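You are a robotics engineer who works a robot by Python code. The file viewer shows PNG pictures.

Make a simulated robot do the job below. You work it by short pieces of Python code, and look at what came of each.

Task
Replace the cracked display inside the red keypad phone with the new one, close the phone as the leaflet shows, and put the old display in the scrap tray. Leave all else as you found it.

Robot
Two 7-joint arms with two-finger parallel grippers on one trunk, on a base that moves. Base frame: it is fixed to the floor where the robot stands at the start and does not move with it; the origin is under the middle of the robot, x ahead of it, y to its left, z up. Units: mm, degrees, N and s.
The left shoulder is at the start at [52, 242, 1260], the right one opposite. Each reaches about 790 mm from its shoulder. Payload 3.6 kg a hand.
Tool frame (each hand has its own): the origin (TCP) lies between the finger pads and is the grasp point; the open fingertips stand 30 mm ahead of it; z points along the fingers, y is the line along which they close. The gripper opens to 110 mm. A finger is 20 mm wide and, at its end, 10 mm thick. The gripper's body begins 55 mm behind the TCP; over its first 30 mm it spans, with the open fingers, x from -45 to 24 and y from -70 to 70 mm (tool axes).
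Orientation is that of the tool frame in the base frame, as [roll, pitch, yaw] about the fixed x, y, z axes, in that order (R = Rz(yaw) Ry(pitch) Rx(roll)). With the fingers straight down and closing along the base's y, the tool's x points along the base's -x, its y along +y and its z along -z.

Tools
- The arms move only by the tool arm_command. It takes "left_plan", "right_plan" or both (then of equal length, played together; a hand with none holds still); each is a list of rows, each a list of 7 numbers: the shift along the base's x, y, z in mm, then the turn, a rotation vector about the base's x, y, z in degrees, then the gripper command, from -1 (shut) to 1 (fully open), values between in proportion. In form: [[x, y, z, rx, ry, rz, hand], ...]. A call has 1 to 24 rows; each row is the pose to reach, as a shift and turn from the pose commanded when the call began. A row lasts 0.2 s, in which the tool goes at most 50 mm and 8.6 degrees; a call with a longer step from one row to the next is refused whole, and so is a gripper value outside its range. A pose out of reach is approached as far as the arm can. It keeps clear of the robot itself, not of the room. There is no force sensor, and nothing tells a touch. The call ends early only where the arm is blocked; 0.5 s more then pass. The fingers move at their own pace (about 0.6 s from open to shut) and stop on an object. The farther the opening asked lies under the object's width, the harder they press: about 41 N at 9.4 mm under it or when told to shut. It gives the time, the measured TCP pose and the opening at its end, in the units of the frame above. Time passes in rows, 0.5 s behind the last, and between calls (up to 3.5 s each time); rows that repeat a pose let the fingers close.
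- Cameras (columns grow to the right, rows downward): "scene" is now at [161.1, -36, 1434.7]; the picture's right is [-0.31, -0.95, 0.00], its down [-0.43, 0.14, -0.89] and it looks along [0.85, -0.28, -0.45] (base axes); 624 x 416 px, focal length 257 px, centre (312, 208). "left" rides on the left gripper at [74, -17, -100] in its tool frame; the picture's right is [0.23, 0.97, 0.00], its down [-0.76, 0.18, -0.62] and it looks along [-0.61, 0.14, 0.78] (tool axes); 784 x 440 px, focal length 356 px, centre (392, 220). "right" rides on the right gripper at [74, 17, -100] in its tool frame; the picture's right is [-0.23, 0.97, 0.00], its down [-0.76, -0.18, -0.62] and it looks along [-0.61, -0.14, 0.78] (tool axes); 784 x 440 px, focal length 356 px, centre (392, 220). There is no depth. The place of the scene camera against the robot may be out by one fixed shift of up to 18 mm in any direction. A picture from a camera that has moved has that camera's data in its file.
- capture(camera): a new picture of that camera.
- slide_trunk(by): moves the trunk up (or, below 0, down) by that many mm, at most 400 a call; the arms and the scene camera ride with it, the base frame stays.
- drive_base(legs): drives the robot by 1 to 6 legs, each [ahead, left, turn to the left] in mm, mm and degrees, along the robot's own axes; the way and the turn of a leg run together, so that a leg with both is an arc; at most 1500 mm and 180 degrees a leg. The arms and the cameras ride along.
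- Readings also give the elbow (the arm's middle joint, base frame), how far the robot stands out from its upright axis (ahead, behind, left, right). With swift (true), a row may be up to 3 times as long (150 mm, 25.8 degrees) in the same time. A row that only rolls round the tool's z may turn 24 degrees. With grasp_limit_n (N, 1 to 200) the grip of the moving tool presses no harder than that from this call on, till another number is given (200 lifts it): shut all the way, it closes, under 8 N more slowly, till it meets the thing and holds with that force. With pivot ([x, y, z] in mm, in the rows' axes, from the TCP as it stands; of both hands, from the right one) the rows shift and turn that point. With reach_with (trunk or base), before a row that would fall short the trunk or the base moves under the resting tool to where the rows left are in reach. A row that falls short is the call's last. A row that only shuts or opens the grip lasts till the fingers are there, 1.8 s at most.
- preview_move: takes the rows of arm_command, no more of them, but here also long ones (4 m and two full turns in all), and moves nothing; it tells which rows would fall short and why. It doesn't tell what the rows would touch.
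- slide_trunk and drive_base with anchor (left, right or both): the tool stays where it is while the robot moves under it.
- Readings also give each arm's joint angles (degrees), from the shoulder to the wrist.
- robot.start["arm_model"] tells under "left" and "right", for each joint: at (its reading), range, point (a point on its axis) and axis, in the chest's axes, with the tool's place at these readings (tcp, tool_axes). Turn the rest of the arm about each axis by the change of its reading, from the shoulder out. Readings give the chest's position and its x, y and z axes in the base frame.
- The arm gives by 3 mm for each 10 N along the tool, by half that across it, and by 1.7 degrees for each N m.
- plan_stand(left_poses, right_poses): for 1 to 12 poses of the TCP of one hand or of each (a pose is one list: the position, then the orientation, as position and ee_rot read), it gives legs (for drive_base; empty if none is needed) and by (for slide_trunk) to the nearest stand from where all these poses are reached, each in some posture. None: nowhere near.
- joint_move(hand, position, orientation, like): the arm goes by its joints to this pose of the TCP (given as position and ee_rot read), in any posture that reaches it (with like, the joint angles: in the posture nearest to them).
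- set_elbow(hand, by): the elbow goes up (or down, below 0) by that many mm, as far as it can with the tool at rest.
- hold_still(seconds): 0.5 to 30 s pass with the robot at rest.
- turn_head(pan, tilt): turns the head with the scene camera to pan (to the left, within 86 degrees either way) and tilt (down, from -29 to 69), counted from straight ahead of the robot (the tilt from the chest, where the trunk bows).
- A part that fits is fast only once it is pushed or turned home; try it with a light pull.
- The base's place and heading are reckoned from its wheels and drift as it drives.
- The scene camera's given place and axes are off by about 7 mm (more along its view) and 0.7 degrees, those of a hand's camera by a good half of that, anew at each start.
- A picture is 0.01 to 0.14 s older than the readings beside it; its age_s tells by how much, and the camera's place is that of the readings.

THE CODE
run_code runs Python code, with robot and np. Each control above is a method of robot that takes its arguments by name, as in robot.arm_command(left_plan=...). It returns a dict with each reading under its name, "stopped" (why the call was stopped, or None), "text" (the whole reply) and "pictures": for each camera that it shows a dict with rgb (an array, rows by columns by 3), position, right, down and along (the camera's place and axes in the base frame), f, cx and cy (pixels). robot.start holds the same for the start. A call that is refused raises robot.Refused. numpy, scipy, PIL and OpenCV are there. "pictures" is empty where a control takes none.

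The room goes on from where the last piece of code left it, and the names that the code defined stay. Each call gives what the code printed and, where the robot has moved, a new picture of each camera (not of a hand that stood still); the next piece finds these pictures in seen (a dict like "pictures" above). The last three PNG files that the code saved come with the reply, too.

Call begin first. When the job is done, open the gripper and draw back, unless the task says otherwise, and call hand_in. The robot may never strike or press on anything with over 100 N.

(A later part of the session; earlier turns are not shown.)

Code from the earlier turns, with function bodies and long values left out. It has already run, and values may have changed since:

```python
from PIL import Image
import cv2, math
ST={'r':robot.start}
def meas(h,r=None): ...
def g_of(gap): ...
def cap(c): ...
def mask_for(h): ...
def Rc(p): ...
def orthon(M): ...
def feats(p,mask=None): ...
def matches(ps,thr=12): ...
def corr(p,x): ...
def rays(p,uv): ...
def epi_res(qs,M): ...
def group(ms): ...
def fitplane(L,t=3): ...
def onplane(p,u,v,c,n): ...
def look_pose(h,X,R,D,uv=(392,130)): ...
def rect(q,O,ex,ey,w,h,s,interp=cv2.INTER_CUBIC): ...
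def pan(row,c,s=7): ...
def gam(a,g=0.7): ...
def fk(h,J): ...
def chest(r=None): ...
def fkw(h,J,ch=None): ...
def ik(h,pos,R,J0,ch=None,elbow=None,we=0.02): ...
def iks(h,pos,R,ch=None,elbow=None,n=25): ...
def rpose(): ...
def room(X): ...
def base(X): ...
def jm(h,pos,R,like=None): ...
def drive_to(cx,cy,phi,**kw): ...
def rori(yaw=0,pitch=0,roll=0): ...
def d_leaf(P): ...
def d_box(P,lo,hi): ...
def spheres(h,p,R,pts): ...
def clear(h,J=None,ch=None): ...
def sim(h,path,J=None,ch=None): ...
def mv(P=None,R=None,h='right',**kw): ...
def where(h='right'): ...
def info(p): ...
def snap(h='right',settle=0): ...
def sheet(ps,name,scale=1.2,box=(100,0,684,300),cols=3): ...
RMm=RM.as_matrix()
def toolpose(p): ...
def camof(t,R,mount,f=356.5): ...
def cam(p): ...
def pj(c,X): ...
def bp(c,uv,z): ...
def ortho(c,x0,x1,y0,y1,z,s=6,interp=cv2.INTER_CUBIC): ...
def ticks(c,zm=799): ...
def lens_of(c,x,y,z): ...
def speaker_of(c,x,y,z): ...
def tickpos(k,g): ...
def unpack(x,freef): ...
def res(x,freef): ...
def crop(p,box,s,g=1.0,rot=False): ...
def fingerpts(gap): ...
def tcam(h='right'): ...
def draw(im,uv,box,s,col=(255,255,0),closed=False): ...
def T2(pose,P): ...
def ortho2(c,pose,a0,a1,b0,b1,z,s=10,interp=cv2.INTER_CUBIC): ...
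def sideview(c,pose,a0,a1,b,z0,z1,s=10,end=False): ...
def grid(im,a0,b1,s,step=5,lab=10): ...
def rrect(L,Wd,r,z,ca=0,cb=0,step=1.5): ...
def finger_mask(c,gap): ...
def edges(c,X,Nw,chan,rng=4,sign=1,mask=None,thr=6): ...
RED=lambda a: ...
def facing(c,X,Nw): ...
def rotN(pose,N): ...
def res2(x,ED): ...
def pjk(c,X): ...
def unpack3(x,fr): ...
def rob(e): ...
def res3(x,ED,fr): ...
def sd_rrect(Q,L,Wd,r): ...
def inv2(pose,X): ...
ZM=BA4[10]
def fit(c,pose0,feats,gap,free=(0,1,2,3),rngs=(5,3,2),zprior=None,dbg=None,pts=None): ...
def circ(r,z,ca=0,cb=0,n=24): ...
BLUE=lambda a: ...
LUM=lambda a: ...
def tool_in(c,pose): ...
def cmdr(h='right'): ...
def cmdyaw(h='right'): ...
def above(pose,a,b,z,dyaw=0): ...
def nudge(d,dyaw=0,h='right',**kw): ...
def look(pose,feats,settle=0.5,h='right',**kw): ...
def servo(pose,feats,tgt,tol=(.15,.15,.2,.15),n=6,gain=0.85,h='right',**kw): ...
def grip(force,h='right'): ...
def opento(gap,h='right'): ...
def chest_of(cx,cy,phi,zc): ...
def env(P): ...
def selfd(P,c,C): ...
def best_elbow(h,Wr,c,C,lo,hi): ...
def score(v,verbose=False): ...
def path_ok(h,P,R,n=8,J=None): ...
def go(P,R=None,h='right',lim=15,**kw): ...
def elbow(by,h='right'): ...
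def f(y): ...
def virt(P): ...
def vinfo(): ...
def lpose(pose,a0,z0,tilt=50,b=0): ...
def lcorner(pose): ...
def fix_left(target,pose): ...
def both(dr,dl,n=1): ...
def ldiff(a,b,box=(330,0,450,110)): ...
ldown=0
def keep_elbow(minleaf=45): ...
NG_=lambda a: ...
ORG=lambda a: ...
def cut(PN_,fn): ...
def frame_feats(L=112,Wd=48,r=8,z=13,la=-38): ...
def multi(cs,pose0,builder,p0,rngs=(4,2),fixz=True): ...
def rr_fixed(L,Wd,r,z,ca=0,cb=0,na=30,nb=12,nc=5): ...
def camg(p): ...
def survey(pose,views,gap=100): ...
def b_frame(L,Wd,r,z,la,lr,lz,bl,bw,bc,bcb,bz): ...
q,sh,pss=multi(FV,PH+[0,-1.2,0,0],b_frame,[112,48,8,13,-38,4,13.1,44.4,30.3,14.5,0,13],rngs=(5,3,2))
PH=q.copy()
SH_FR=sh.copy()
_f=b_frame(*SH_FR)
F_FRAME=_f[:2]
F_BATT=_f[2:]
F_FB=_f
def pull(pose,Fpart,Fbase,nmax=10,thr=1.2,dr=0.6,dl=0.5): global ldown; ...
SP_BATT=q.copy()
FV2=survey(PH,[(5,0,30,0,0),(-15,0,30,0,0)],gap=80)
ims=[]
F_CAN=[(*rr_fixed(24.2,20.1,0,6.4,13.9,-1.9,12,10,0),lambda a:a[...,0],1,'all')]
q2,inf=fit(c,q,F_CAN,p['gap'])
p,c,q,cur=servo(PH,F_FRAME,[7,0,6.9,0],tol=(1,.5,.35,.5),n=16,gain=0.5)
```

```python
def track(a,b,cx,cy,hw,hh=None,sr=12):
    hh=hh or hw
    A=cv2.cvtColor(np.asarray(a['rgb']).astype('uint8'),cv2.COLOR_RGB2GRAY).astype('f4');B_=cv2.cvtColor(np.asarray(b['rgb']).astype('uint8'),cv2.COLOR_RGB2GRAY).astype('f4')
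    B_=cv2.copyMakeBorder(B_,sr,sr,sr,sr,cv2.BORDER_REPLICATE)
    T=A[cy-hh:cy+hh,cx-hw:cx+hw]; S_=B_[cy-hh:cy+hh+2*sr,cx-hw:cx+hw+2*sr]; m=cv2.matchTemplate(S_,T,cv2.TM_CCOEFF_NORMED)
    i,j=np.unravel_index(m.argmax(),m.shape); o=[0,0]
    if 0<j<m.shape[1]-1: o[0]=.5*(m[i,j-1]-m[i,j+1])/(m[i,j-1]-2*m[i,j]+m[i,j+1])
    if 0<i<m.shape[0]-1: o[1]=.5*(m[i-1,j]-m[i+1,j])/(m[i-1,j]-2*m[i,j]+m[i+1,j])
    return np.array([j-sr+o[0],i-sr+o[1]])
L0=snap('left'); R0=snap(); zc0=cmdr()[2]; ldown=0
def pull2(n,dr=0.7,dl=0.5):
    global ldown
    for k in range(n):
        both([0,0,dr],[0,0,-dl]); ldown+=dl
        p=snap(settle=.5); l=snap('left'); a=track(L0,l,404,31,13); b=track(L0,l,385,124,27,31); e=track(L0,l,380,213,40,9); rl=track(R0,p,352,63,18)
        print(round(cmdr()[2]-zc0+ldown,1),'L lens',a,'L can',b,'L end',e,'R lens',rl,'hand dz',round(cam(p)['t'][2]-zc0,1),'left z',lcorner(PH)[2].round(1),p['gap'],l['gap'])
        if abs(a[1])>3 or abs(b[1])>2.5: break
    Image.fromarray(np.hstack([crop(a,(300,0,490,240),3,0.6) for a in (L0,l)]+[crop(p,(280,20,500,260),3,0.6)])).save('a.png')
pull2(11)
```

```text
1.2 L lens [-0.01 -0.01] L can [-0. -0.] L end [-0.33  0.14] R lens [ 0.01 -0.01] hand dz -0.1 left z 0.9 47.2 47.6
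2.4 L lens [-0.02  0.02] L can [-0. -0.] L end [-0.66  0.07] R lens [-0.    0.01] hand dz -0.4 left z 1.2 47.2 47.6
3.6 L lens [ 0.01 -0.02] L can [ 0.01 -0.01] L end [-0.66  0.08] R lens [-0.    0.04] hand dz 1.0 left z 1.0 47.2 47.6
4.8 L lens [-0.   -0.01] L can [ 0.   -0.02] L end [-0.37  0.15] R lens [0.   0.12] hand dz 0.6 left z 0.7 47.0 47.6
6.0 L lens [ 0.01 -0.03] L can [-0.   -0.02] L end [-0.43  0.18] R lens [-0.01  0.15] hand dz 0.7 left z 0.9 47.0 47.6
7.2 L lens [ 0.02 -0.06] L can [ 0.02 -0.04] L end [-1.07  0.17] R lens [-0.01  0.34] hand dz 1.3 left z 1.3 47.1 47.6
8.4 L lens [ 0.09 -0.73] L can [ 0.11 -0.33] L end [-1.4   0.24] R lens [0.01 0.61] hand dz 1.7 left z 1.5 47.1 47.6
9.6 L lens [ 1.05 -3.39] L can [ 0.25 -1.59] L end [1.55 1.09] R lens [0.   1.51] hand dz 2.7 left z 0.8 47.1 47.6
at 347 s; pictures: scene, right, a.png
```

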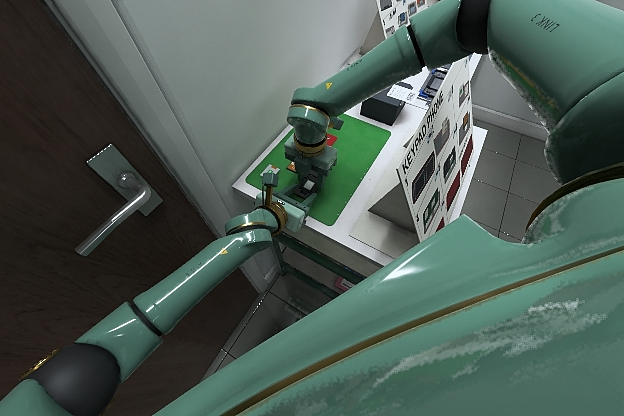

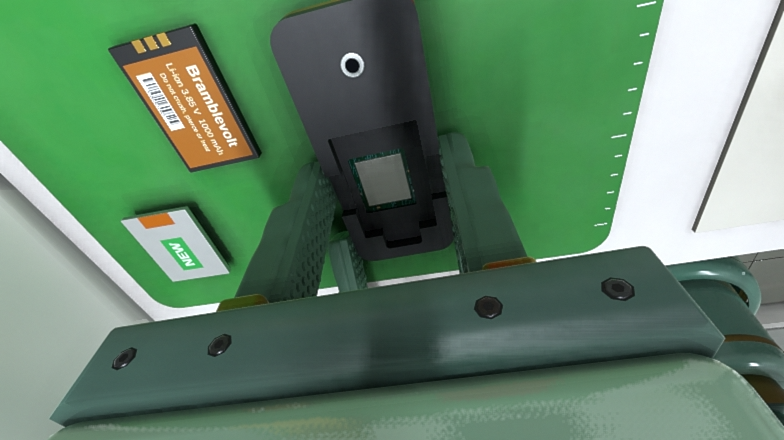

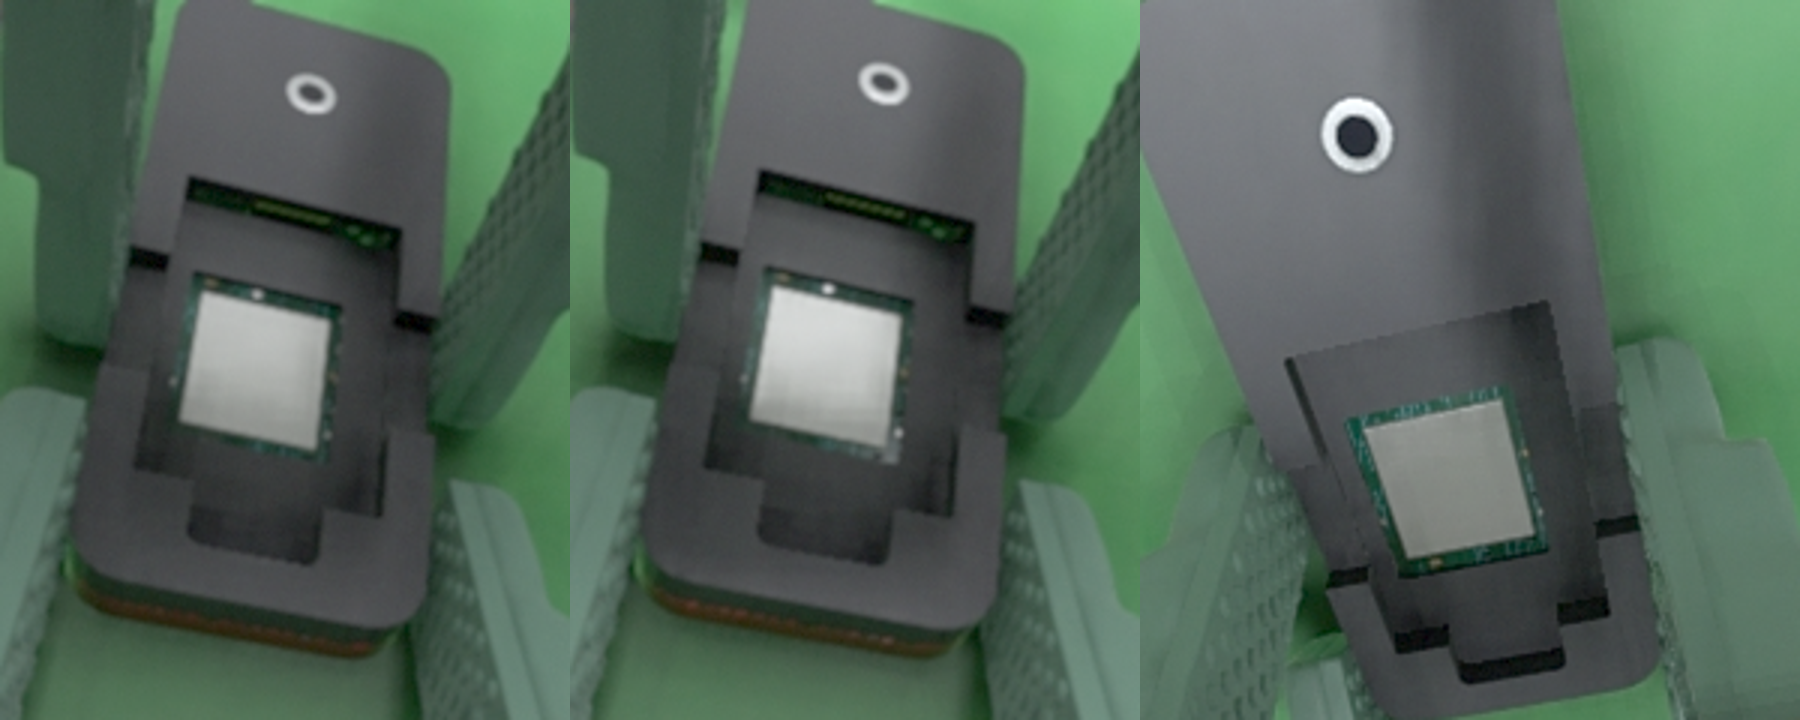

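```python
both([0,0,-1.5],[0,0,ldown]); ldown=0
opento(56,'left')
nudge([0,0,2],step=1)
p=snap(settle=.5); l=snap('left')
print('R lens',track(R0,p,352,63,18),'R can',track(R0,p,383,180,30,33),cam(p)['t'][2]-zc0)
Image.fromarray(np.hstack([crop(a,(300,0,490,240),3,0.6) for a in (L0,l)]+[crop(p,(280,20,500,260),3,0.6)])).save('a.png')
```

```text
gap 55.6
R lens [0.01 1.57] R can [-0.05 -0.85] 6.938886872551507
at 350 s; pictures: scene, right, left, a.png
```

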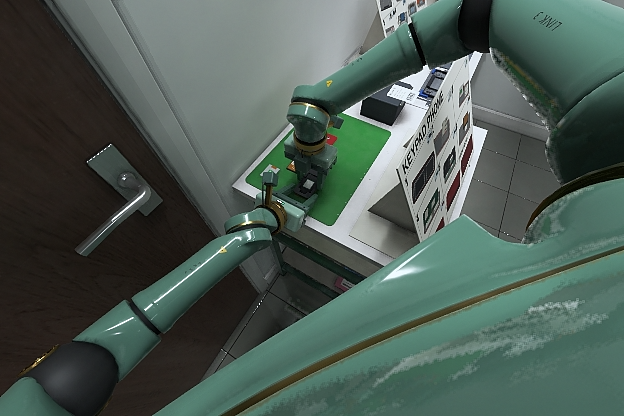

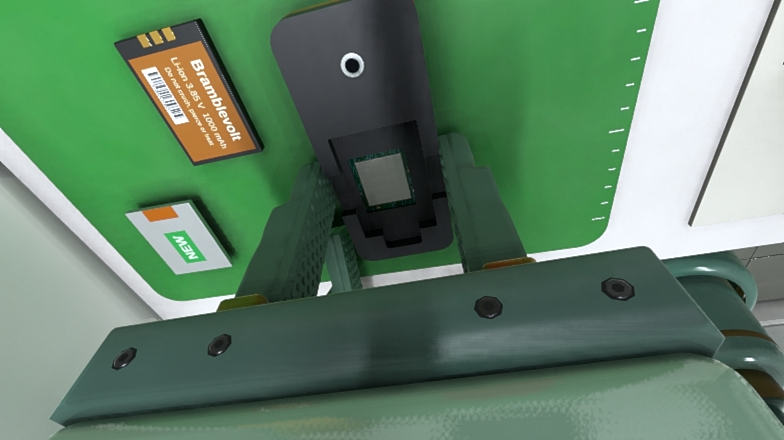

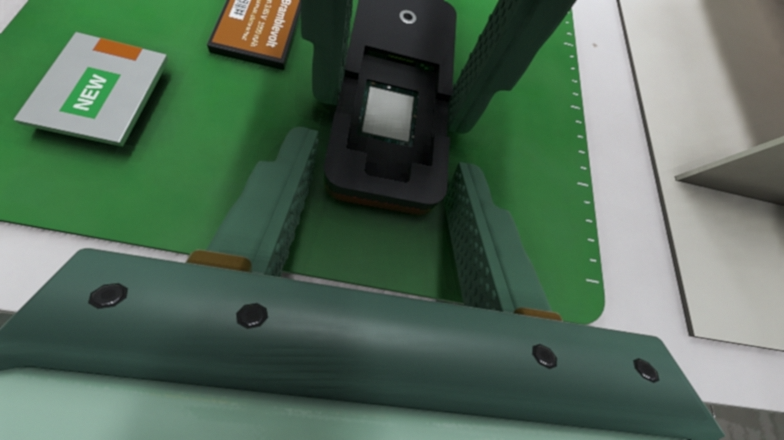

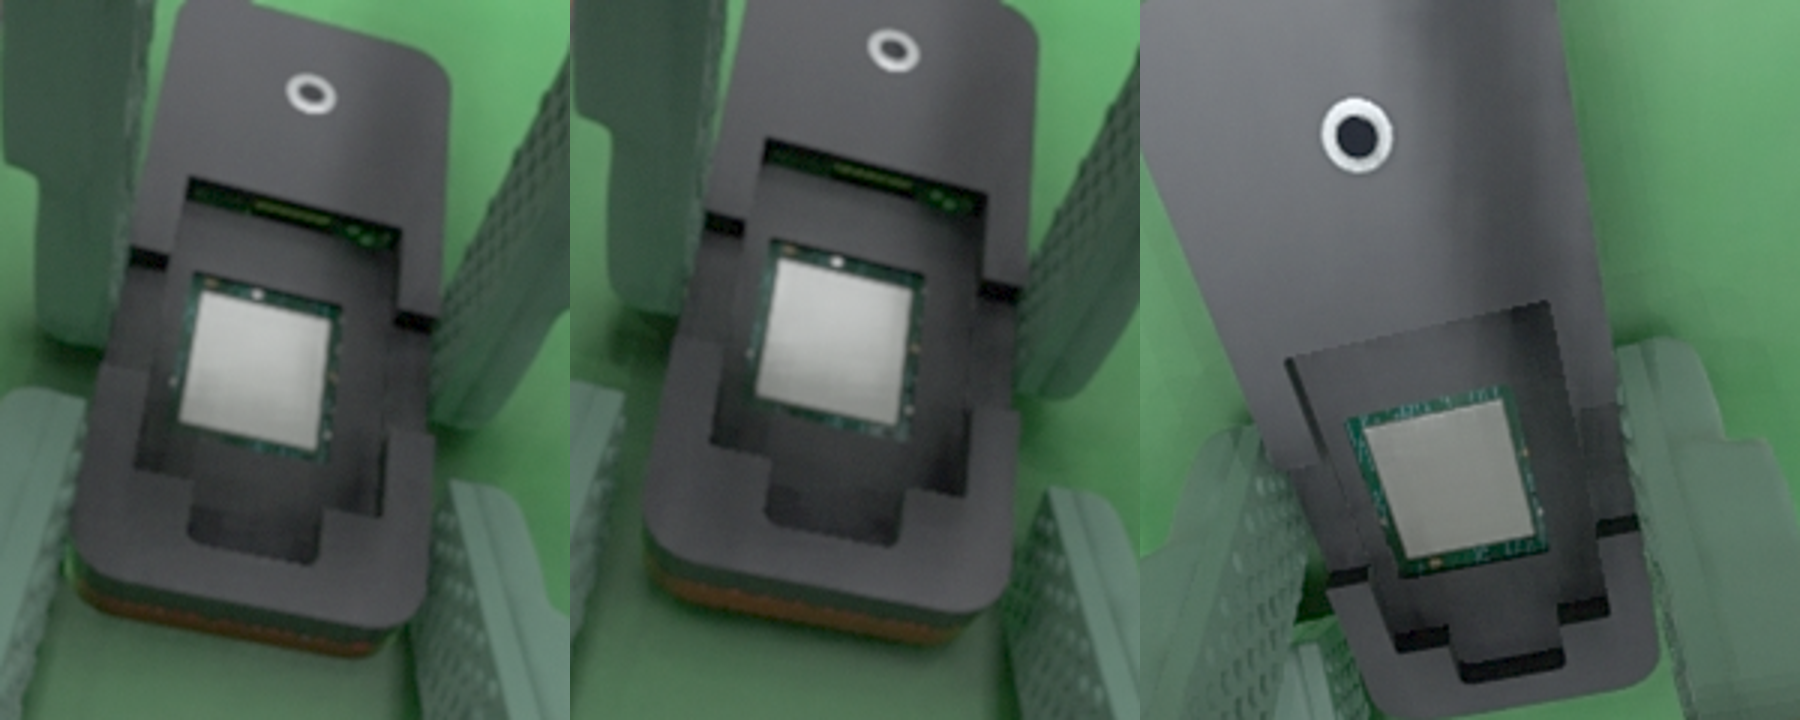

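```python
nudge([0,0,-5],step=2); nudge([0,0,-2.2],step=1)
opento(60); nudge([0,0,25],step=8)
p,c,q,inf=look(PH,F_FRAME); print(q-PH,inf); PH[[0,1,3]]=q[[0,1,3]]
go(*above(PH,-12,0,50),g=g_of(80)); keep_elbow()
TILT=64
go(*lpose(PH,44,26,TILT),h='left',step=8); opento(0,'left'); print(lcorner(PH))
go(*lpose(PH,10,20,TILT),h='left',step=10); fix_left([10,-1.9,14],PH); where('left')
p=snap(settle=.5); c=camg(p); l=snap('left')
q,inf=fit(c,PH,F_FRAME,p['gap']); print(q-PH,inf)
Image.fromarray(np.hstack([crop(l,(280,0,500,260),3.6,0.6),crop(p,(270,30,490,290),3.6,0.6)])).save('a.png')
```

```text
gap 60.3
[0.01 0.43 0.66 0.36] {'n': 89, 'rms': 0.01, 'sd': array([0.04, 0.06, 0.13, 0.07])}
gap 0.2
[45.33  0.49 25.41]
left corner [10.73 -2.86 13.81]
left [863.1 117.1 839.4] rpy [-0.  64.  90.7] gap 0.2 J [45.2, -4.3, -79.8, 64.9, 18.6, -20.4, -147.5] {'leaf': 70, 'wall': 98, 'handle': 55, 'table': 22, 'box': 354}
[ 0.32 -0.88 -0.22  0.06] {'n': 81, 'rms': 0.02, 'sd': array([0.05, 0.09, 0.2 , 0.07])}
at 362 s; pictures: scene, right, left, a.png
```

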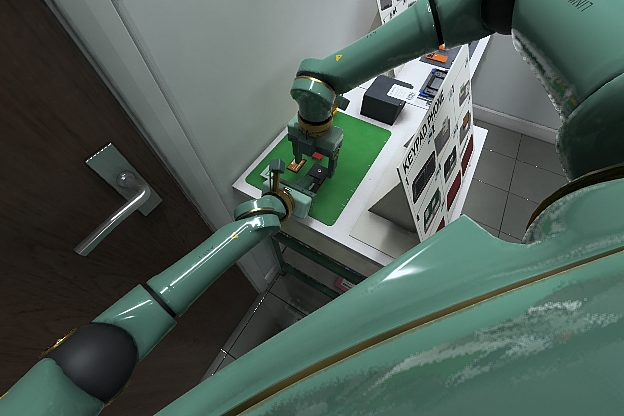

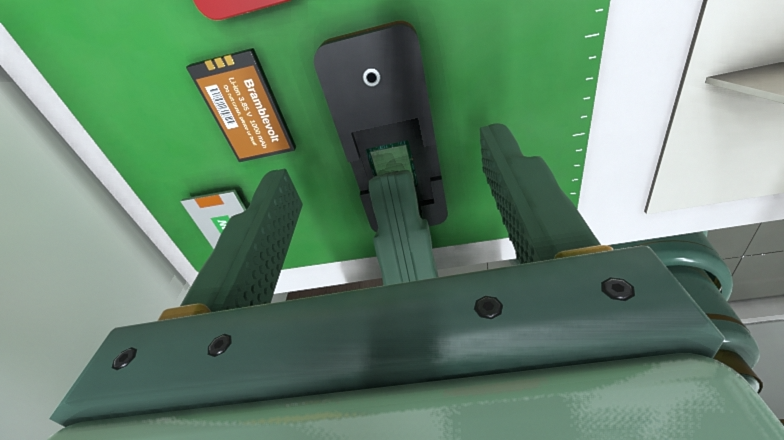

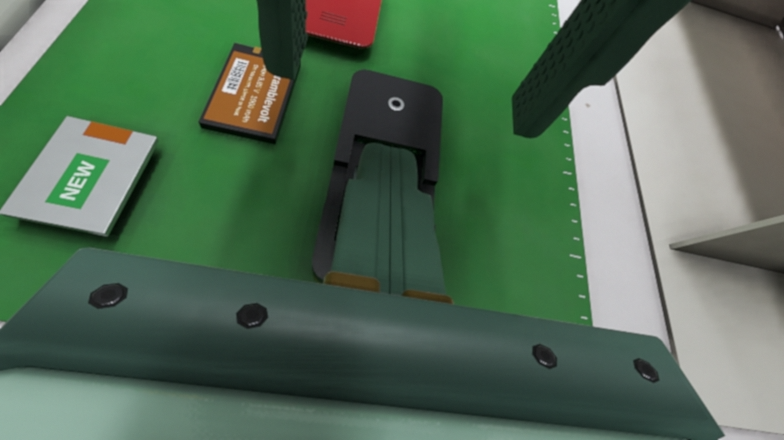

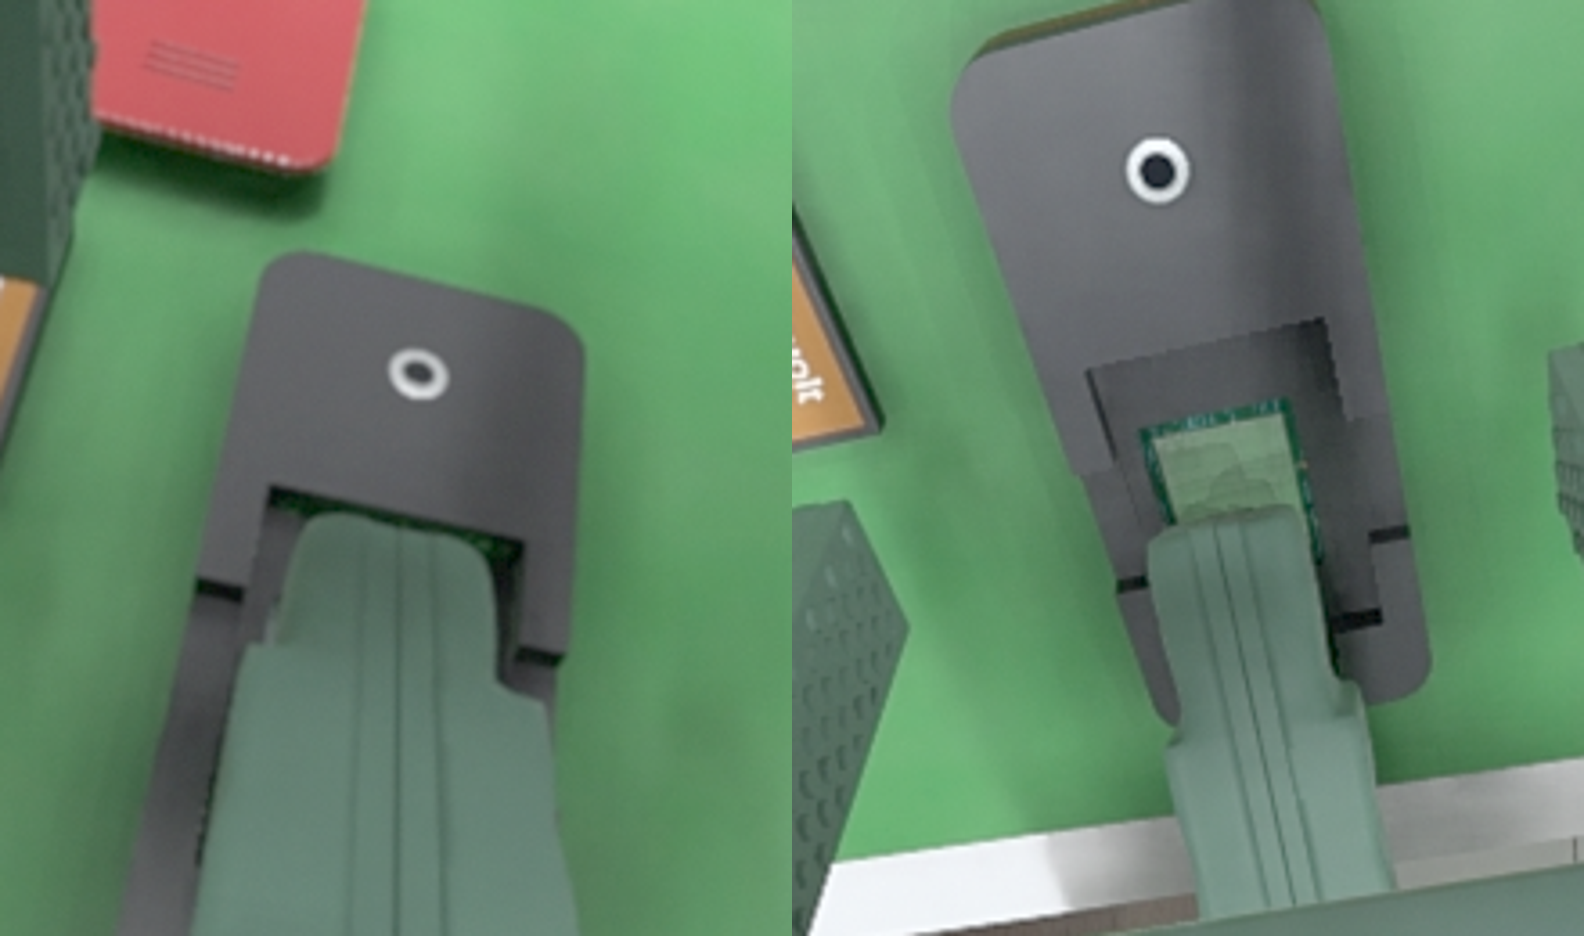

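```python
print('upper corner seen at',inv2(q,bp(c,[387.8,175.3],q[2]+31.8)),'expected',lcorner(PH)+[-8.8,0,18])
def set_left(target,tol=(1.2,.8,.8),n=5):
    for k in range(n):
        l=lcorner(PH); e=np.array(target)-l
        if (abs(e)<tol).all(): break
        nudge(rotN(PH,e*(1 if abs(e).max()>3 else .6)),h='left',step=4)
    print('left corner',lcorner(PH))
set_left([9,-1.9,9])
p=snap(settle=.5); c=camg(p); q,inf=fit(c,PH,F_FRAME,p['gap'])
im=crop(p,(330,100,450,220),7,0.6); 
pl_,Rl_=meas('left'); Xs=np.array([RMm.T@(pl_+Rl_.apply(v)) for v in ([10,-10,30],[10,10,30],[-10,10,30],[-10,-10,30])]); draw(im,pj(c,Xs),(330,100),7,closed=True); draw(im,pj(c,np.array([RMm.T@(pl_+Rl_.apply(v)) for v in ([10,0,30],[10,0,0])])),(330,100),7)
Image.fromarray(im).save('a.png')
```

```text
upper corner seen at [ 3.33 -1.96 31.8 ] expected [ 1.83 -2.89 31.91]
left corner [ 9.35 -2.12  8.41]
at 363 s; pictures: scene, left, a.png
```

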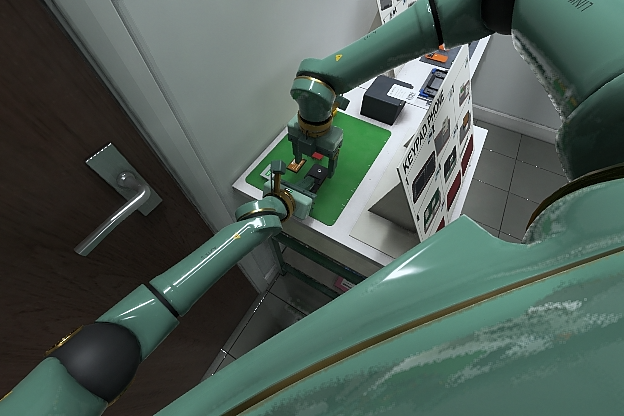

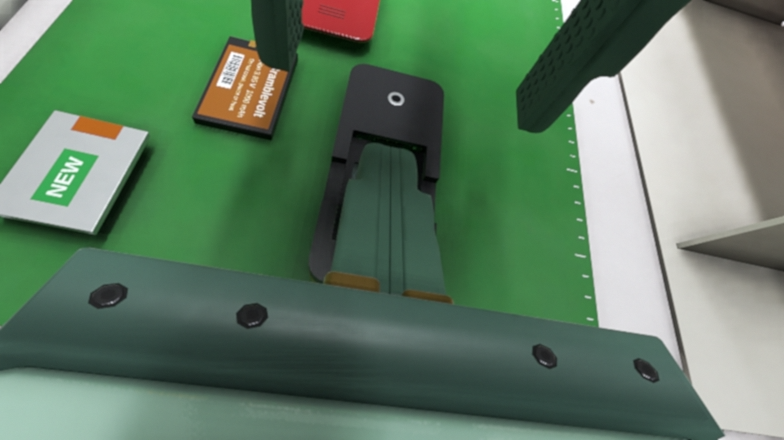

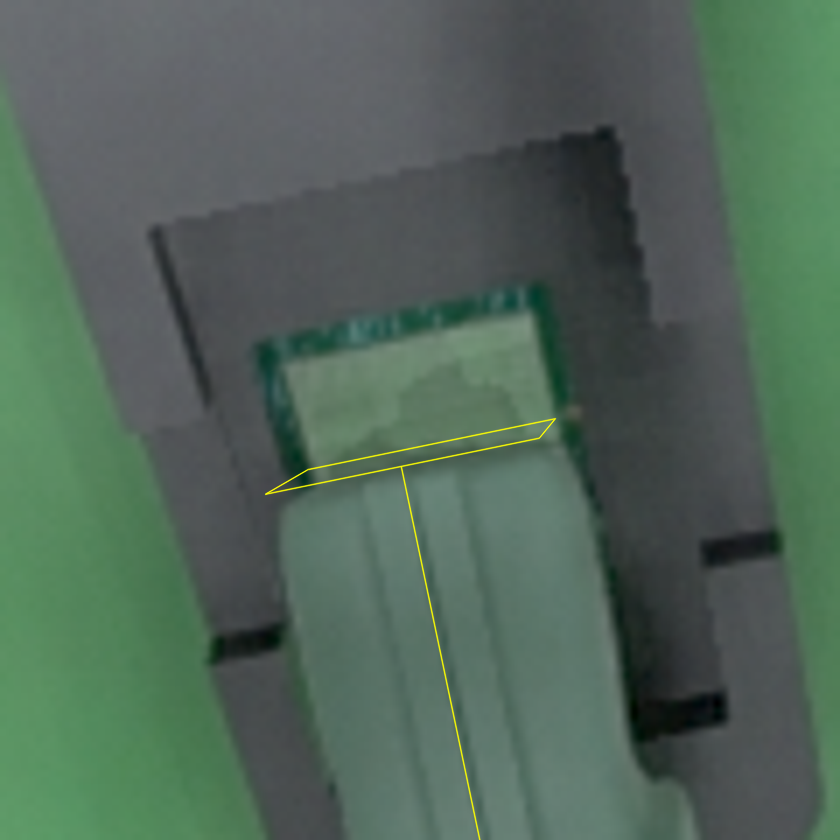

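```python
opento(55)
go(*above(PH,-1,0,20),step=8); where()
go(*above(PH,-1,0,7.2),step=4)
p,c,q,cur=servo(PH,F_FRAME,[-1,0,6.9,0],tol=(1,.5,.35,.5),n=16,gain=0.5)
assert 6.3<cur[2]<7.6
grip(25)
nudge([0,0,-3.5],h='left',step=1); print(lcorner(PH))
L0=snap('left',settle=.5); R0=snap(); zc0=cmdr()[2]; ldown=0
Lu=[int(v) for v in (396,96)]
ru=pj(cam(R0),T2(PH,[-38,0,12.7])).astype(int); rc=pj(cam(R0),T2(PH,[2,-2,6])).astype(int); print(ru,rc)
for k in range(14):
    both([0,0,.7],[0,0,-.45]); ldown+=.45
    p=snap(settle=.5); l=snap('left'); a=track(L0,l,*Lu,11); rl=track(R0,p,*ru,18); rcan=track(R0,p,*rc,18,5)
    print(round(cmdr()[2]-zc0+ldown,1),'L lens',a,'R lens',rl,'R can',rcan,'hand dz',round(cam(p)['t'][2]-zc0,1),'left z',lcorner(PH)[2].round(1),p['gap'])
    if a[1]<-3.2 or abs(rl[1])>2: break
Image.fromarray(np.hstack([crop(a,(300,40,490,280),2.4,0.6) for a in (L0,l)]+[crop(a,(290,50,480,290),2.4,0.6) for a in (R0,p)])).save('a.png')
```

```text
gap 55.2
right [860.   84.2 853.1] rpy [-0.3 -0.2 90.4] gap 55.2 J [94.6, 40.2, -124.0, 94.3, -112.0, 64.4, 99.9] {'leaf': 47, 'wall': 114, 'handle': 234, 'table': 102, 'box': 191}
  at [ 2.01  0.52  7.99 -0.05 -0.26 -0.15] 76 0.12
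  at [ 0.26  0.6   7.33 -0.05 -0.23 -0.19] 75 0.12
  at [-0.33  0.    7.3  -0.06 -0.3  -0.13] 74 0.12
  at [-0.6  -0.29  6.7  -0.06 -0.27 -0.15] 73 0.12
gap 47.2
[ 9.32 -1.37  5.91]
[359  89] [382 175]
1.2 L lens [ 0.01 -0.18] R lens [ 0.01 -0.01] R can [-0.02 -0.02] hand dz 0.2 left z 5.9 47.2
2.3 L lens [-0.32  0.74] R lens [0.02 0.  ] R can [-0.11 -0.1 ] hand dz 0.4 left z 6.0 47.2
3.5 L lens [-1.01  0.29] R lens [ 0.01 -0.01] R can [-0.1  -0.11] hand dz 1.1 left z 6.8 47.2
4.6 L lens [-0.16 -1.88] R lens [0.02 0.01] R can [ 3.83 -4.85] hand dz 2.5 left z 4.7 47.2
5.8 L lens [ 0.13 -4.32] R lens [0.02 0.01] R can [ 3.69 -5.31] hand dz 2.6 left z 4.8 47.2
at 381 s; pictures: scene, right, left, a.png
```

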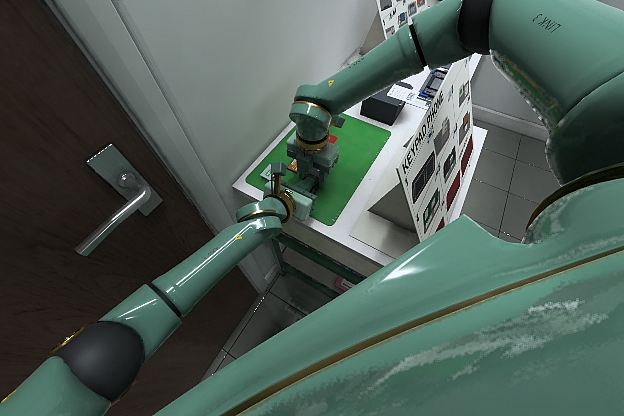

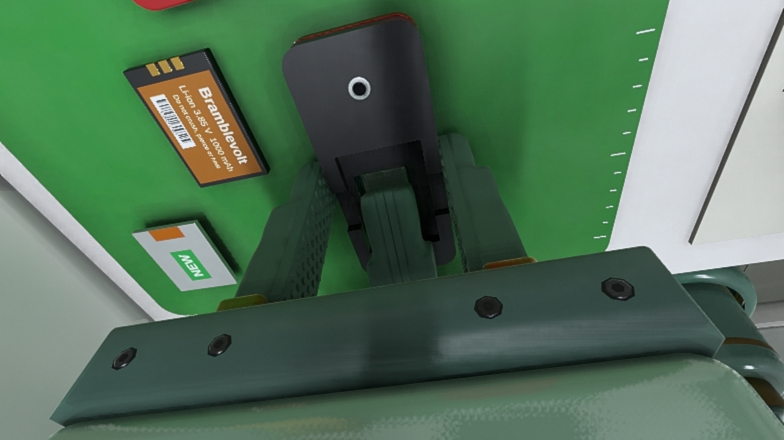

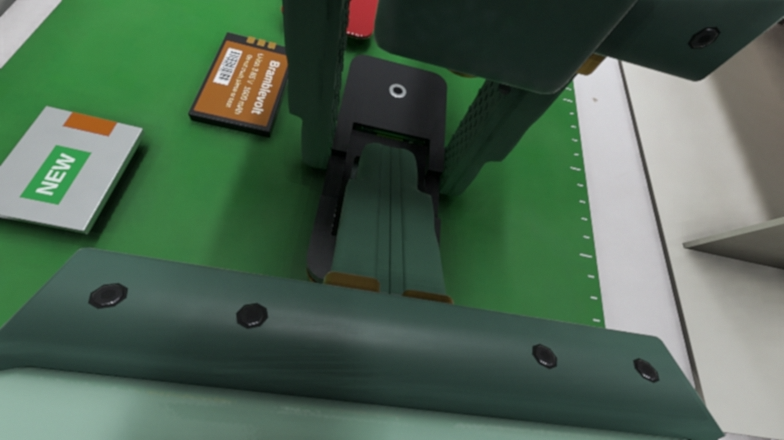

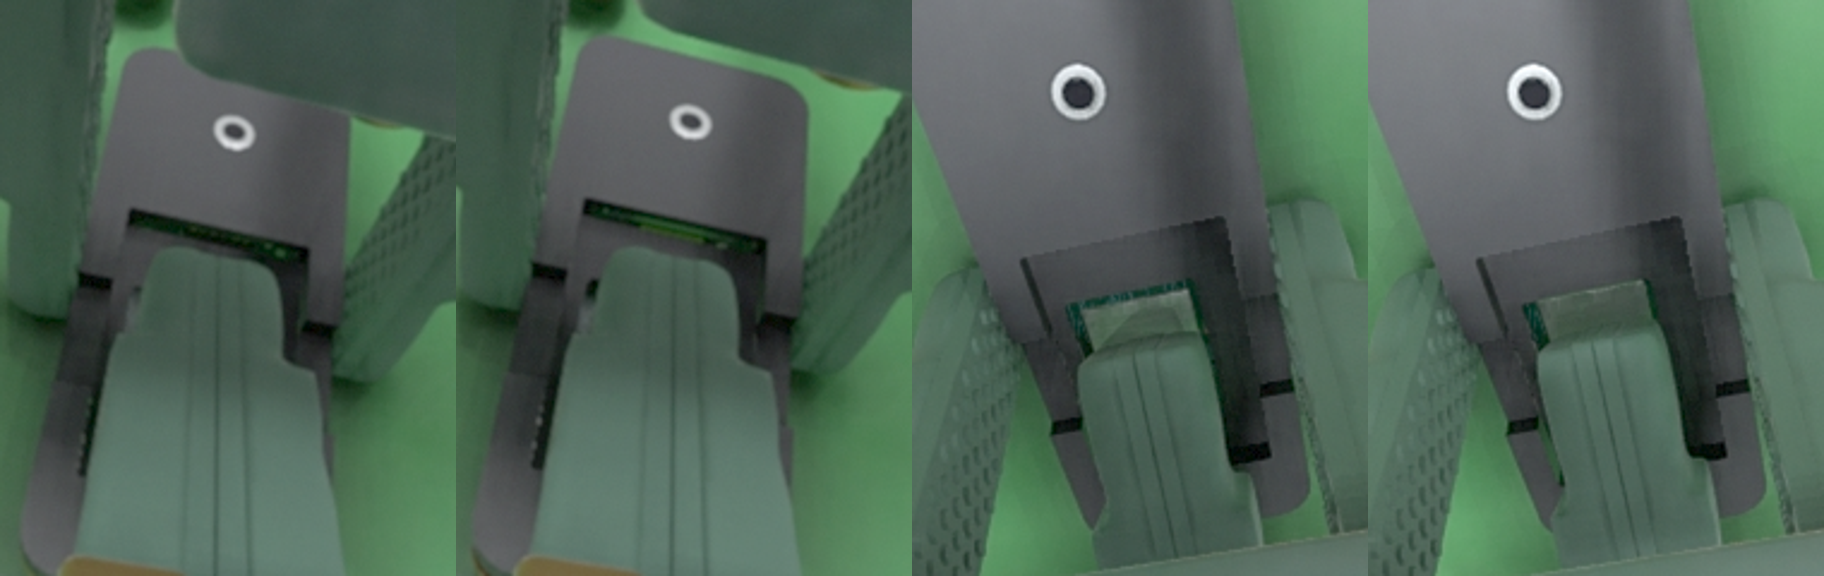

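```python
nudge(rotN(PH,[3,0,8]),h='left',step=3); ldown=0
nudge(rotN(PH,[25,0,15]),h='left',step=8); nudge(rotN(PH,[45,0,8]),h='left',step=12); print(lcorner(PH))
nudge([0,0,6],step=1.5); nudge([0,0,8],step=3)
l=snap('left',settle=.5)
nudge([0,0,20],step=6); l2=snap('left',settle=.5); p=snap()
Image.fromarray(np.hstack([crop(a,(300,0,500,200),3.2,0.5) for a in (l,l2)]+[crop(p,(280,0,490,280),640/280,0.6)])).save('a.png')
```

```text
[80.92 -0.64 32.81]
at 388 s; pictures: scene, right, left, a.png
```

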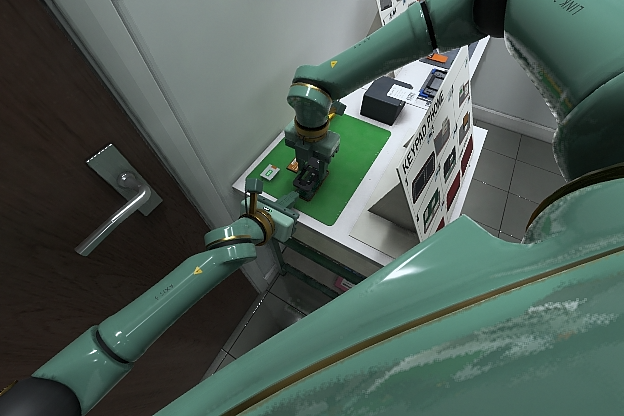

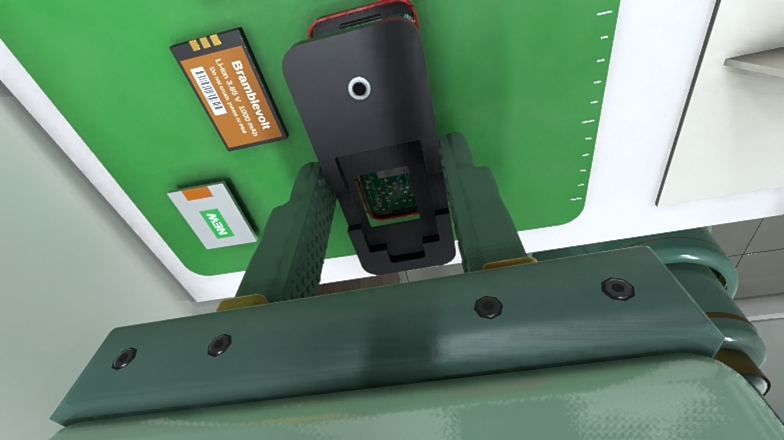

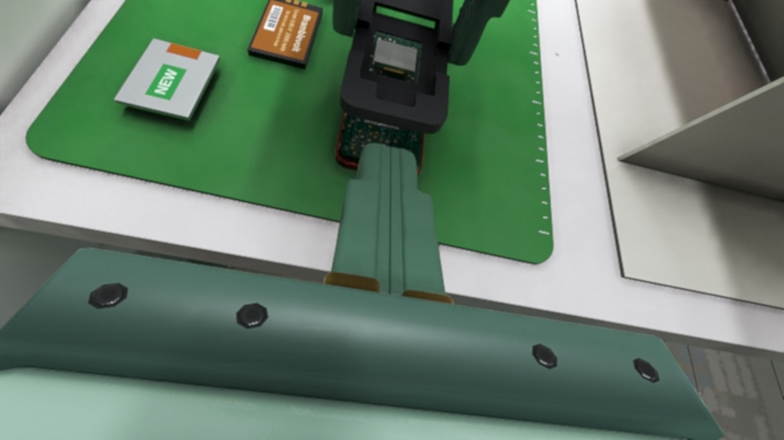

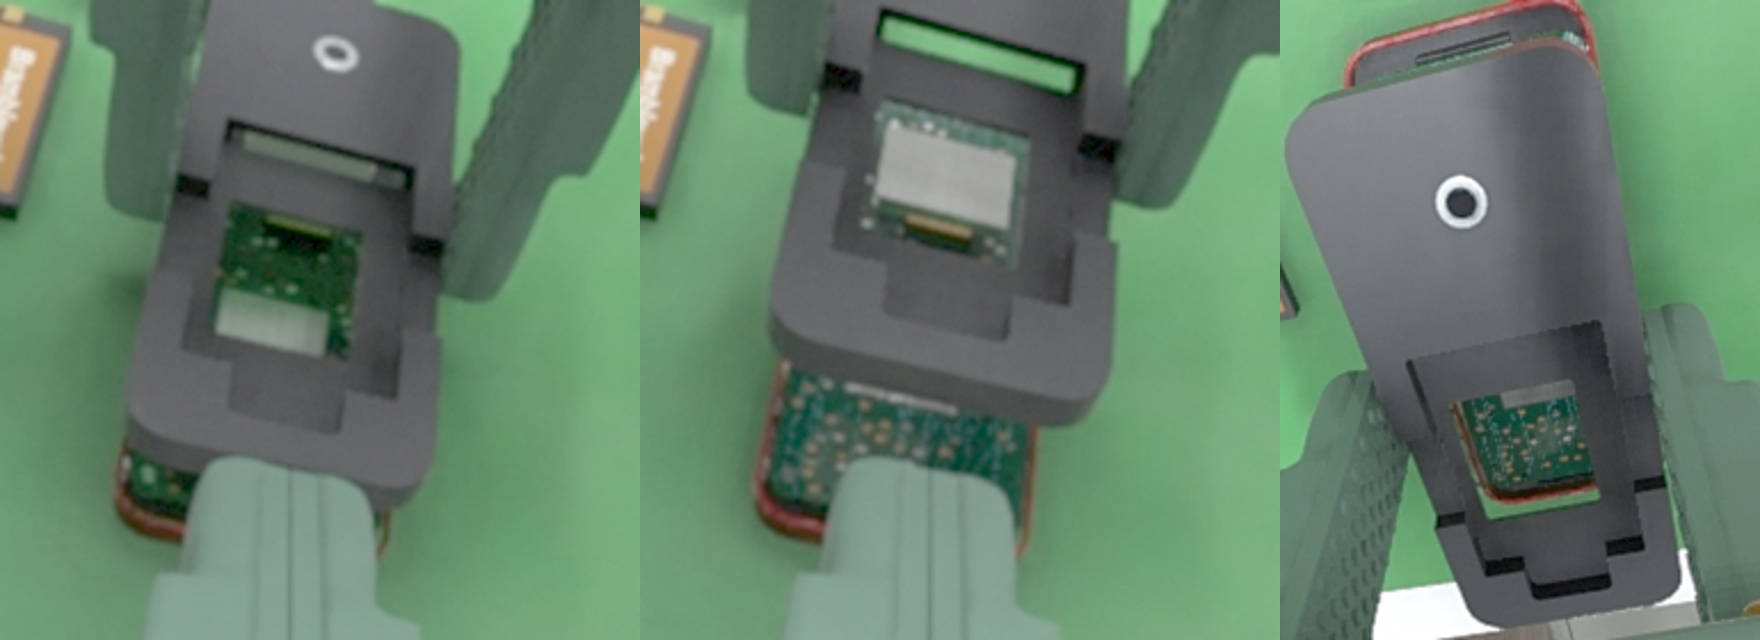

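```python
SP_FRAME=np.array([832,-48,ZM-5.5,90.])
elbow(60)
go(*above(SP_FRAME,0,0,45),step=20); elbow(60)
go(*above(SP_FRAME,0,0,13),step=8); where()
for dz in (-2,-1.2,-1):
    nudge([0,0,dz],step=1); p=snap(settle=.5); print(round(cmdr()[2]-30-ZM,1),round(cam(p)['t'][2]-30-ZM,1))
opento(60); nudge([0,0,30],step=8)
p,c,q,inf=look(SP_FRAME,F_FRAME); print(q,q[2]-ZM,inf); SP_FRAME=q.copy()
BV=survey(PH,[(0,0,35,0,0),(-25,0,28,0,0),(-20,-15,40,35,0),(-20,15,40,-35,0),(-45,0,25,0,18)],gap=90)
sheet(BV,'a.png',1.2,box=(150,0,650,290))
Image.fromarray(np.vstack([grid(gam(ortho2(c,PH,-65,65,-27,27,5.5,14),.6),-65,27,14) for c in BV[:2]])).save('b.png')
```

```text
right [862.   81.8 877.4] rpy [-0.2 -0.2 90.3] gap 47.2 J [110.1, 31.6, -144.5, 96.3, -92.3, 49.4, 102.5] {'leaf': 88, 'wall': 111, 'handle': 232, 'table': 125, 'box': 198}
elbow [ 669.3   22.2 1276.5]
right [830.2 -47.8 872.9] rpy [-0.2 -0.2 90.3] gap 47.2 J [107.3, 42.1, -146.0, 80.2, -81.4, 52.5, 72.0] {'leaf': 56, 'wall': 143, 'handle': 365, 'table': 121, 'box': 90}
elbow [ 622.    -7.9 1259.3]
right [830.8 -46.8 840.5] rpy [-0.2 -0.2 90.3] gap 47.2 J [100.2, 42.8, -139.8, 76.7, -86.0, 53.0, 72.6] {'leaf': 35, 'wall': 142, 'handle': 368, 'table': 89, 'box': 68}
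5.5 4.8
4.3 3.9
3.3 1.6
gap 60.4
[831.45 -44.78 796.82  89.96] -6.6321197405851535 {'n': 95, 'rms': 0.03, 'sd': array([0.04, 0.07, 0.14, 0.06])}
gap 90.2
right [846.4  64.2 874.1] rpy [-0.  -0.  55.5] gap 90.2 J [106.7, 37.8, -140.0, 96.8, -99.4, 54.0, 135.3] {'leaf': 69, 'wall': 121, 'handle': 263, 'table': 122, 'box': 204}
elbow [ 644.1    4.1 1261.1]
right [860.7  40.9 858.6] rpy [ -0.2 -18.3  90.3] gap 90.2 J [102.5, 36.5, -142.8, 76.9, -58.0, 54.9, 58.2] {'leaf': 62, 'wall': 113, 'handle': 300, 'table': 100, 'box': 114}
elbow [ 651.5    6.7 1238.9]
at 413 s; pictures: scene, right, a.png, b.png
```

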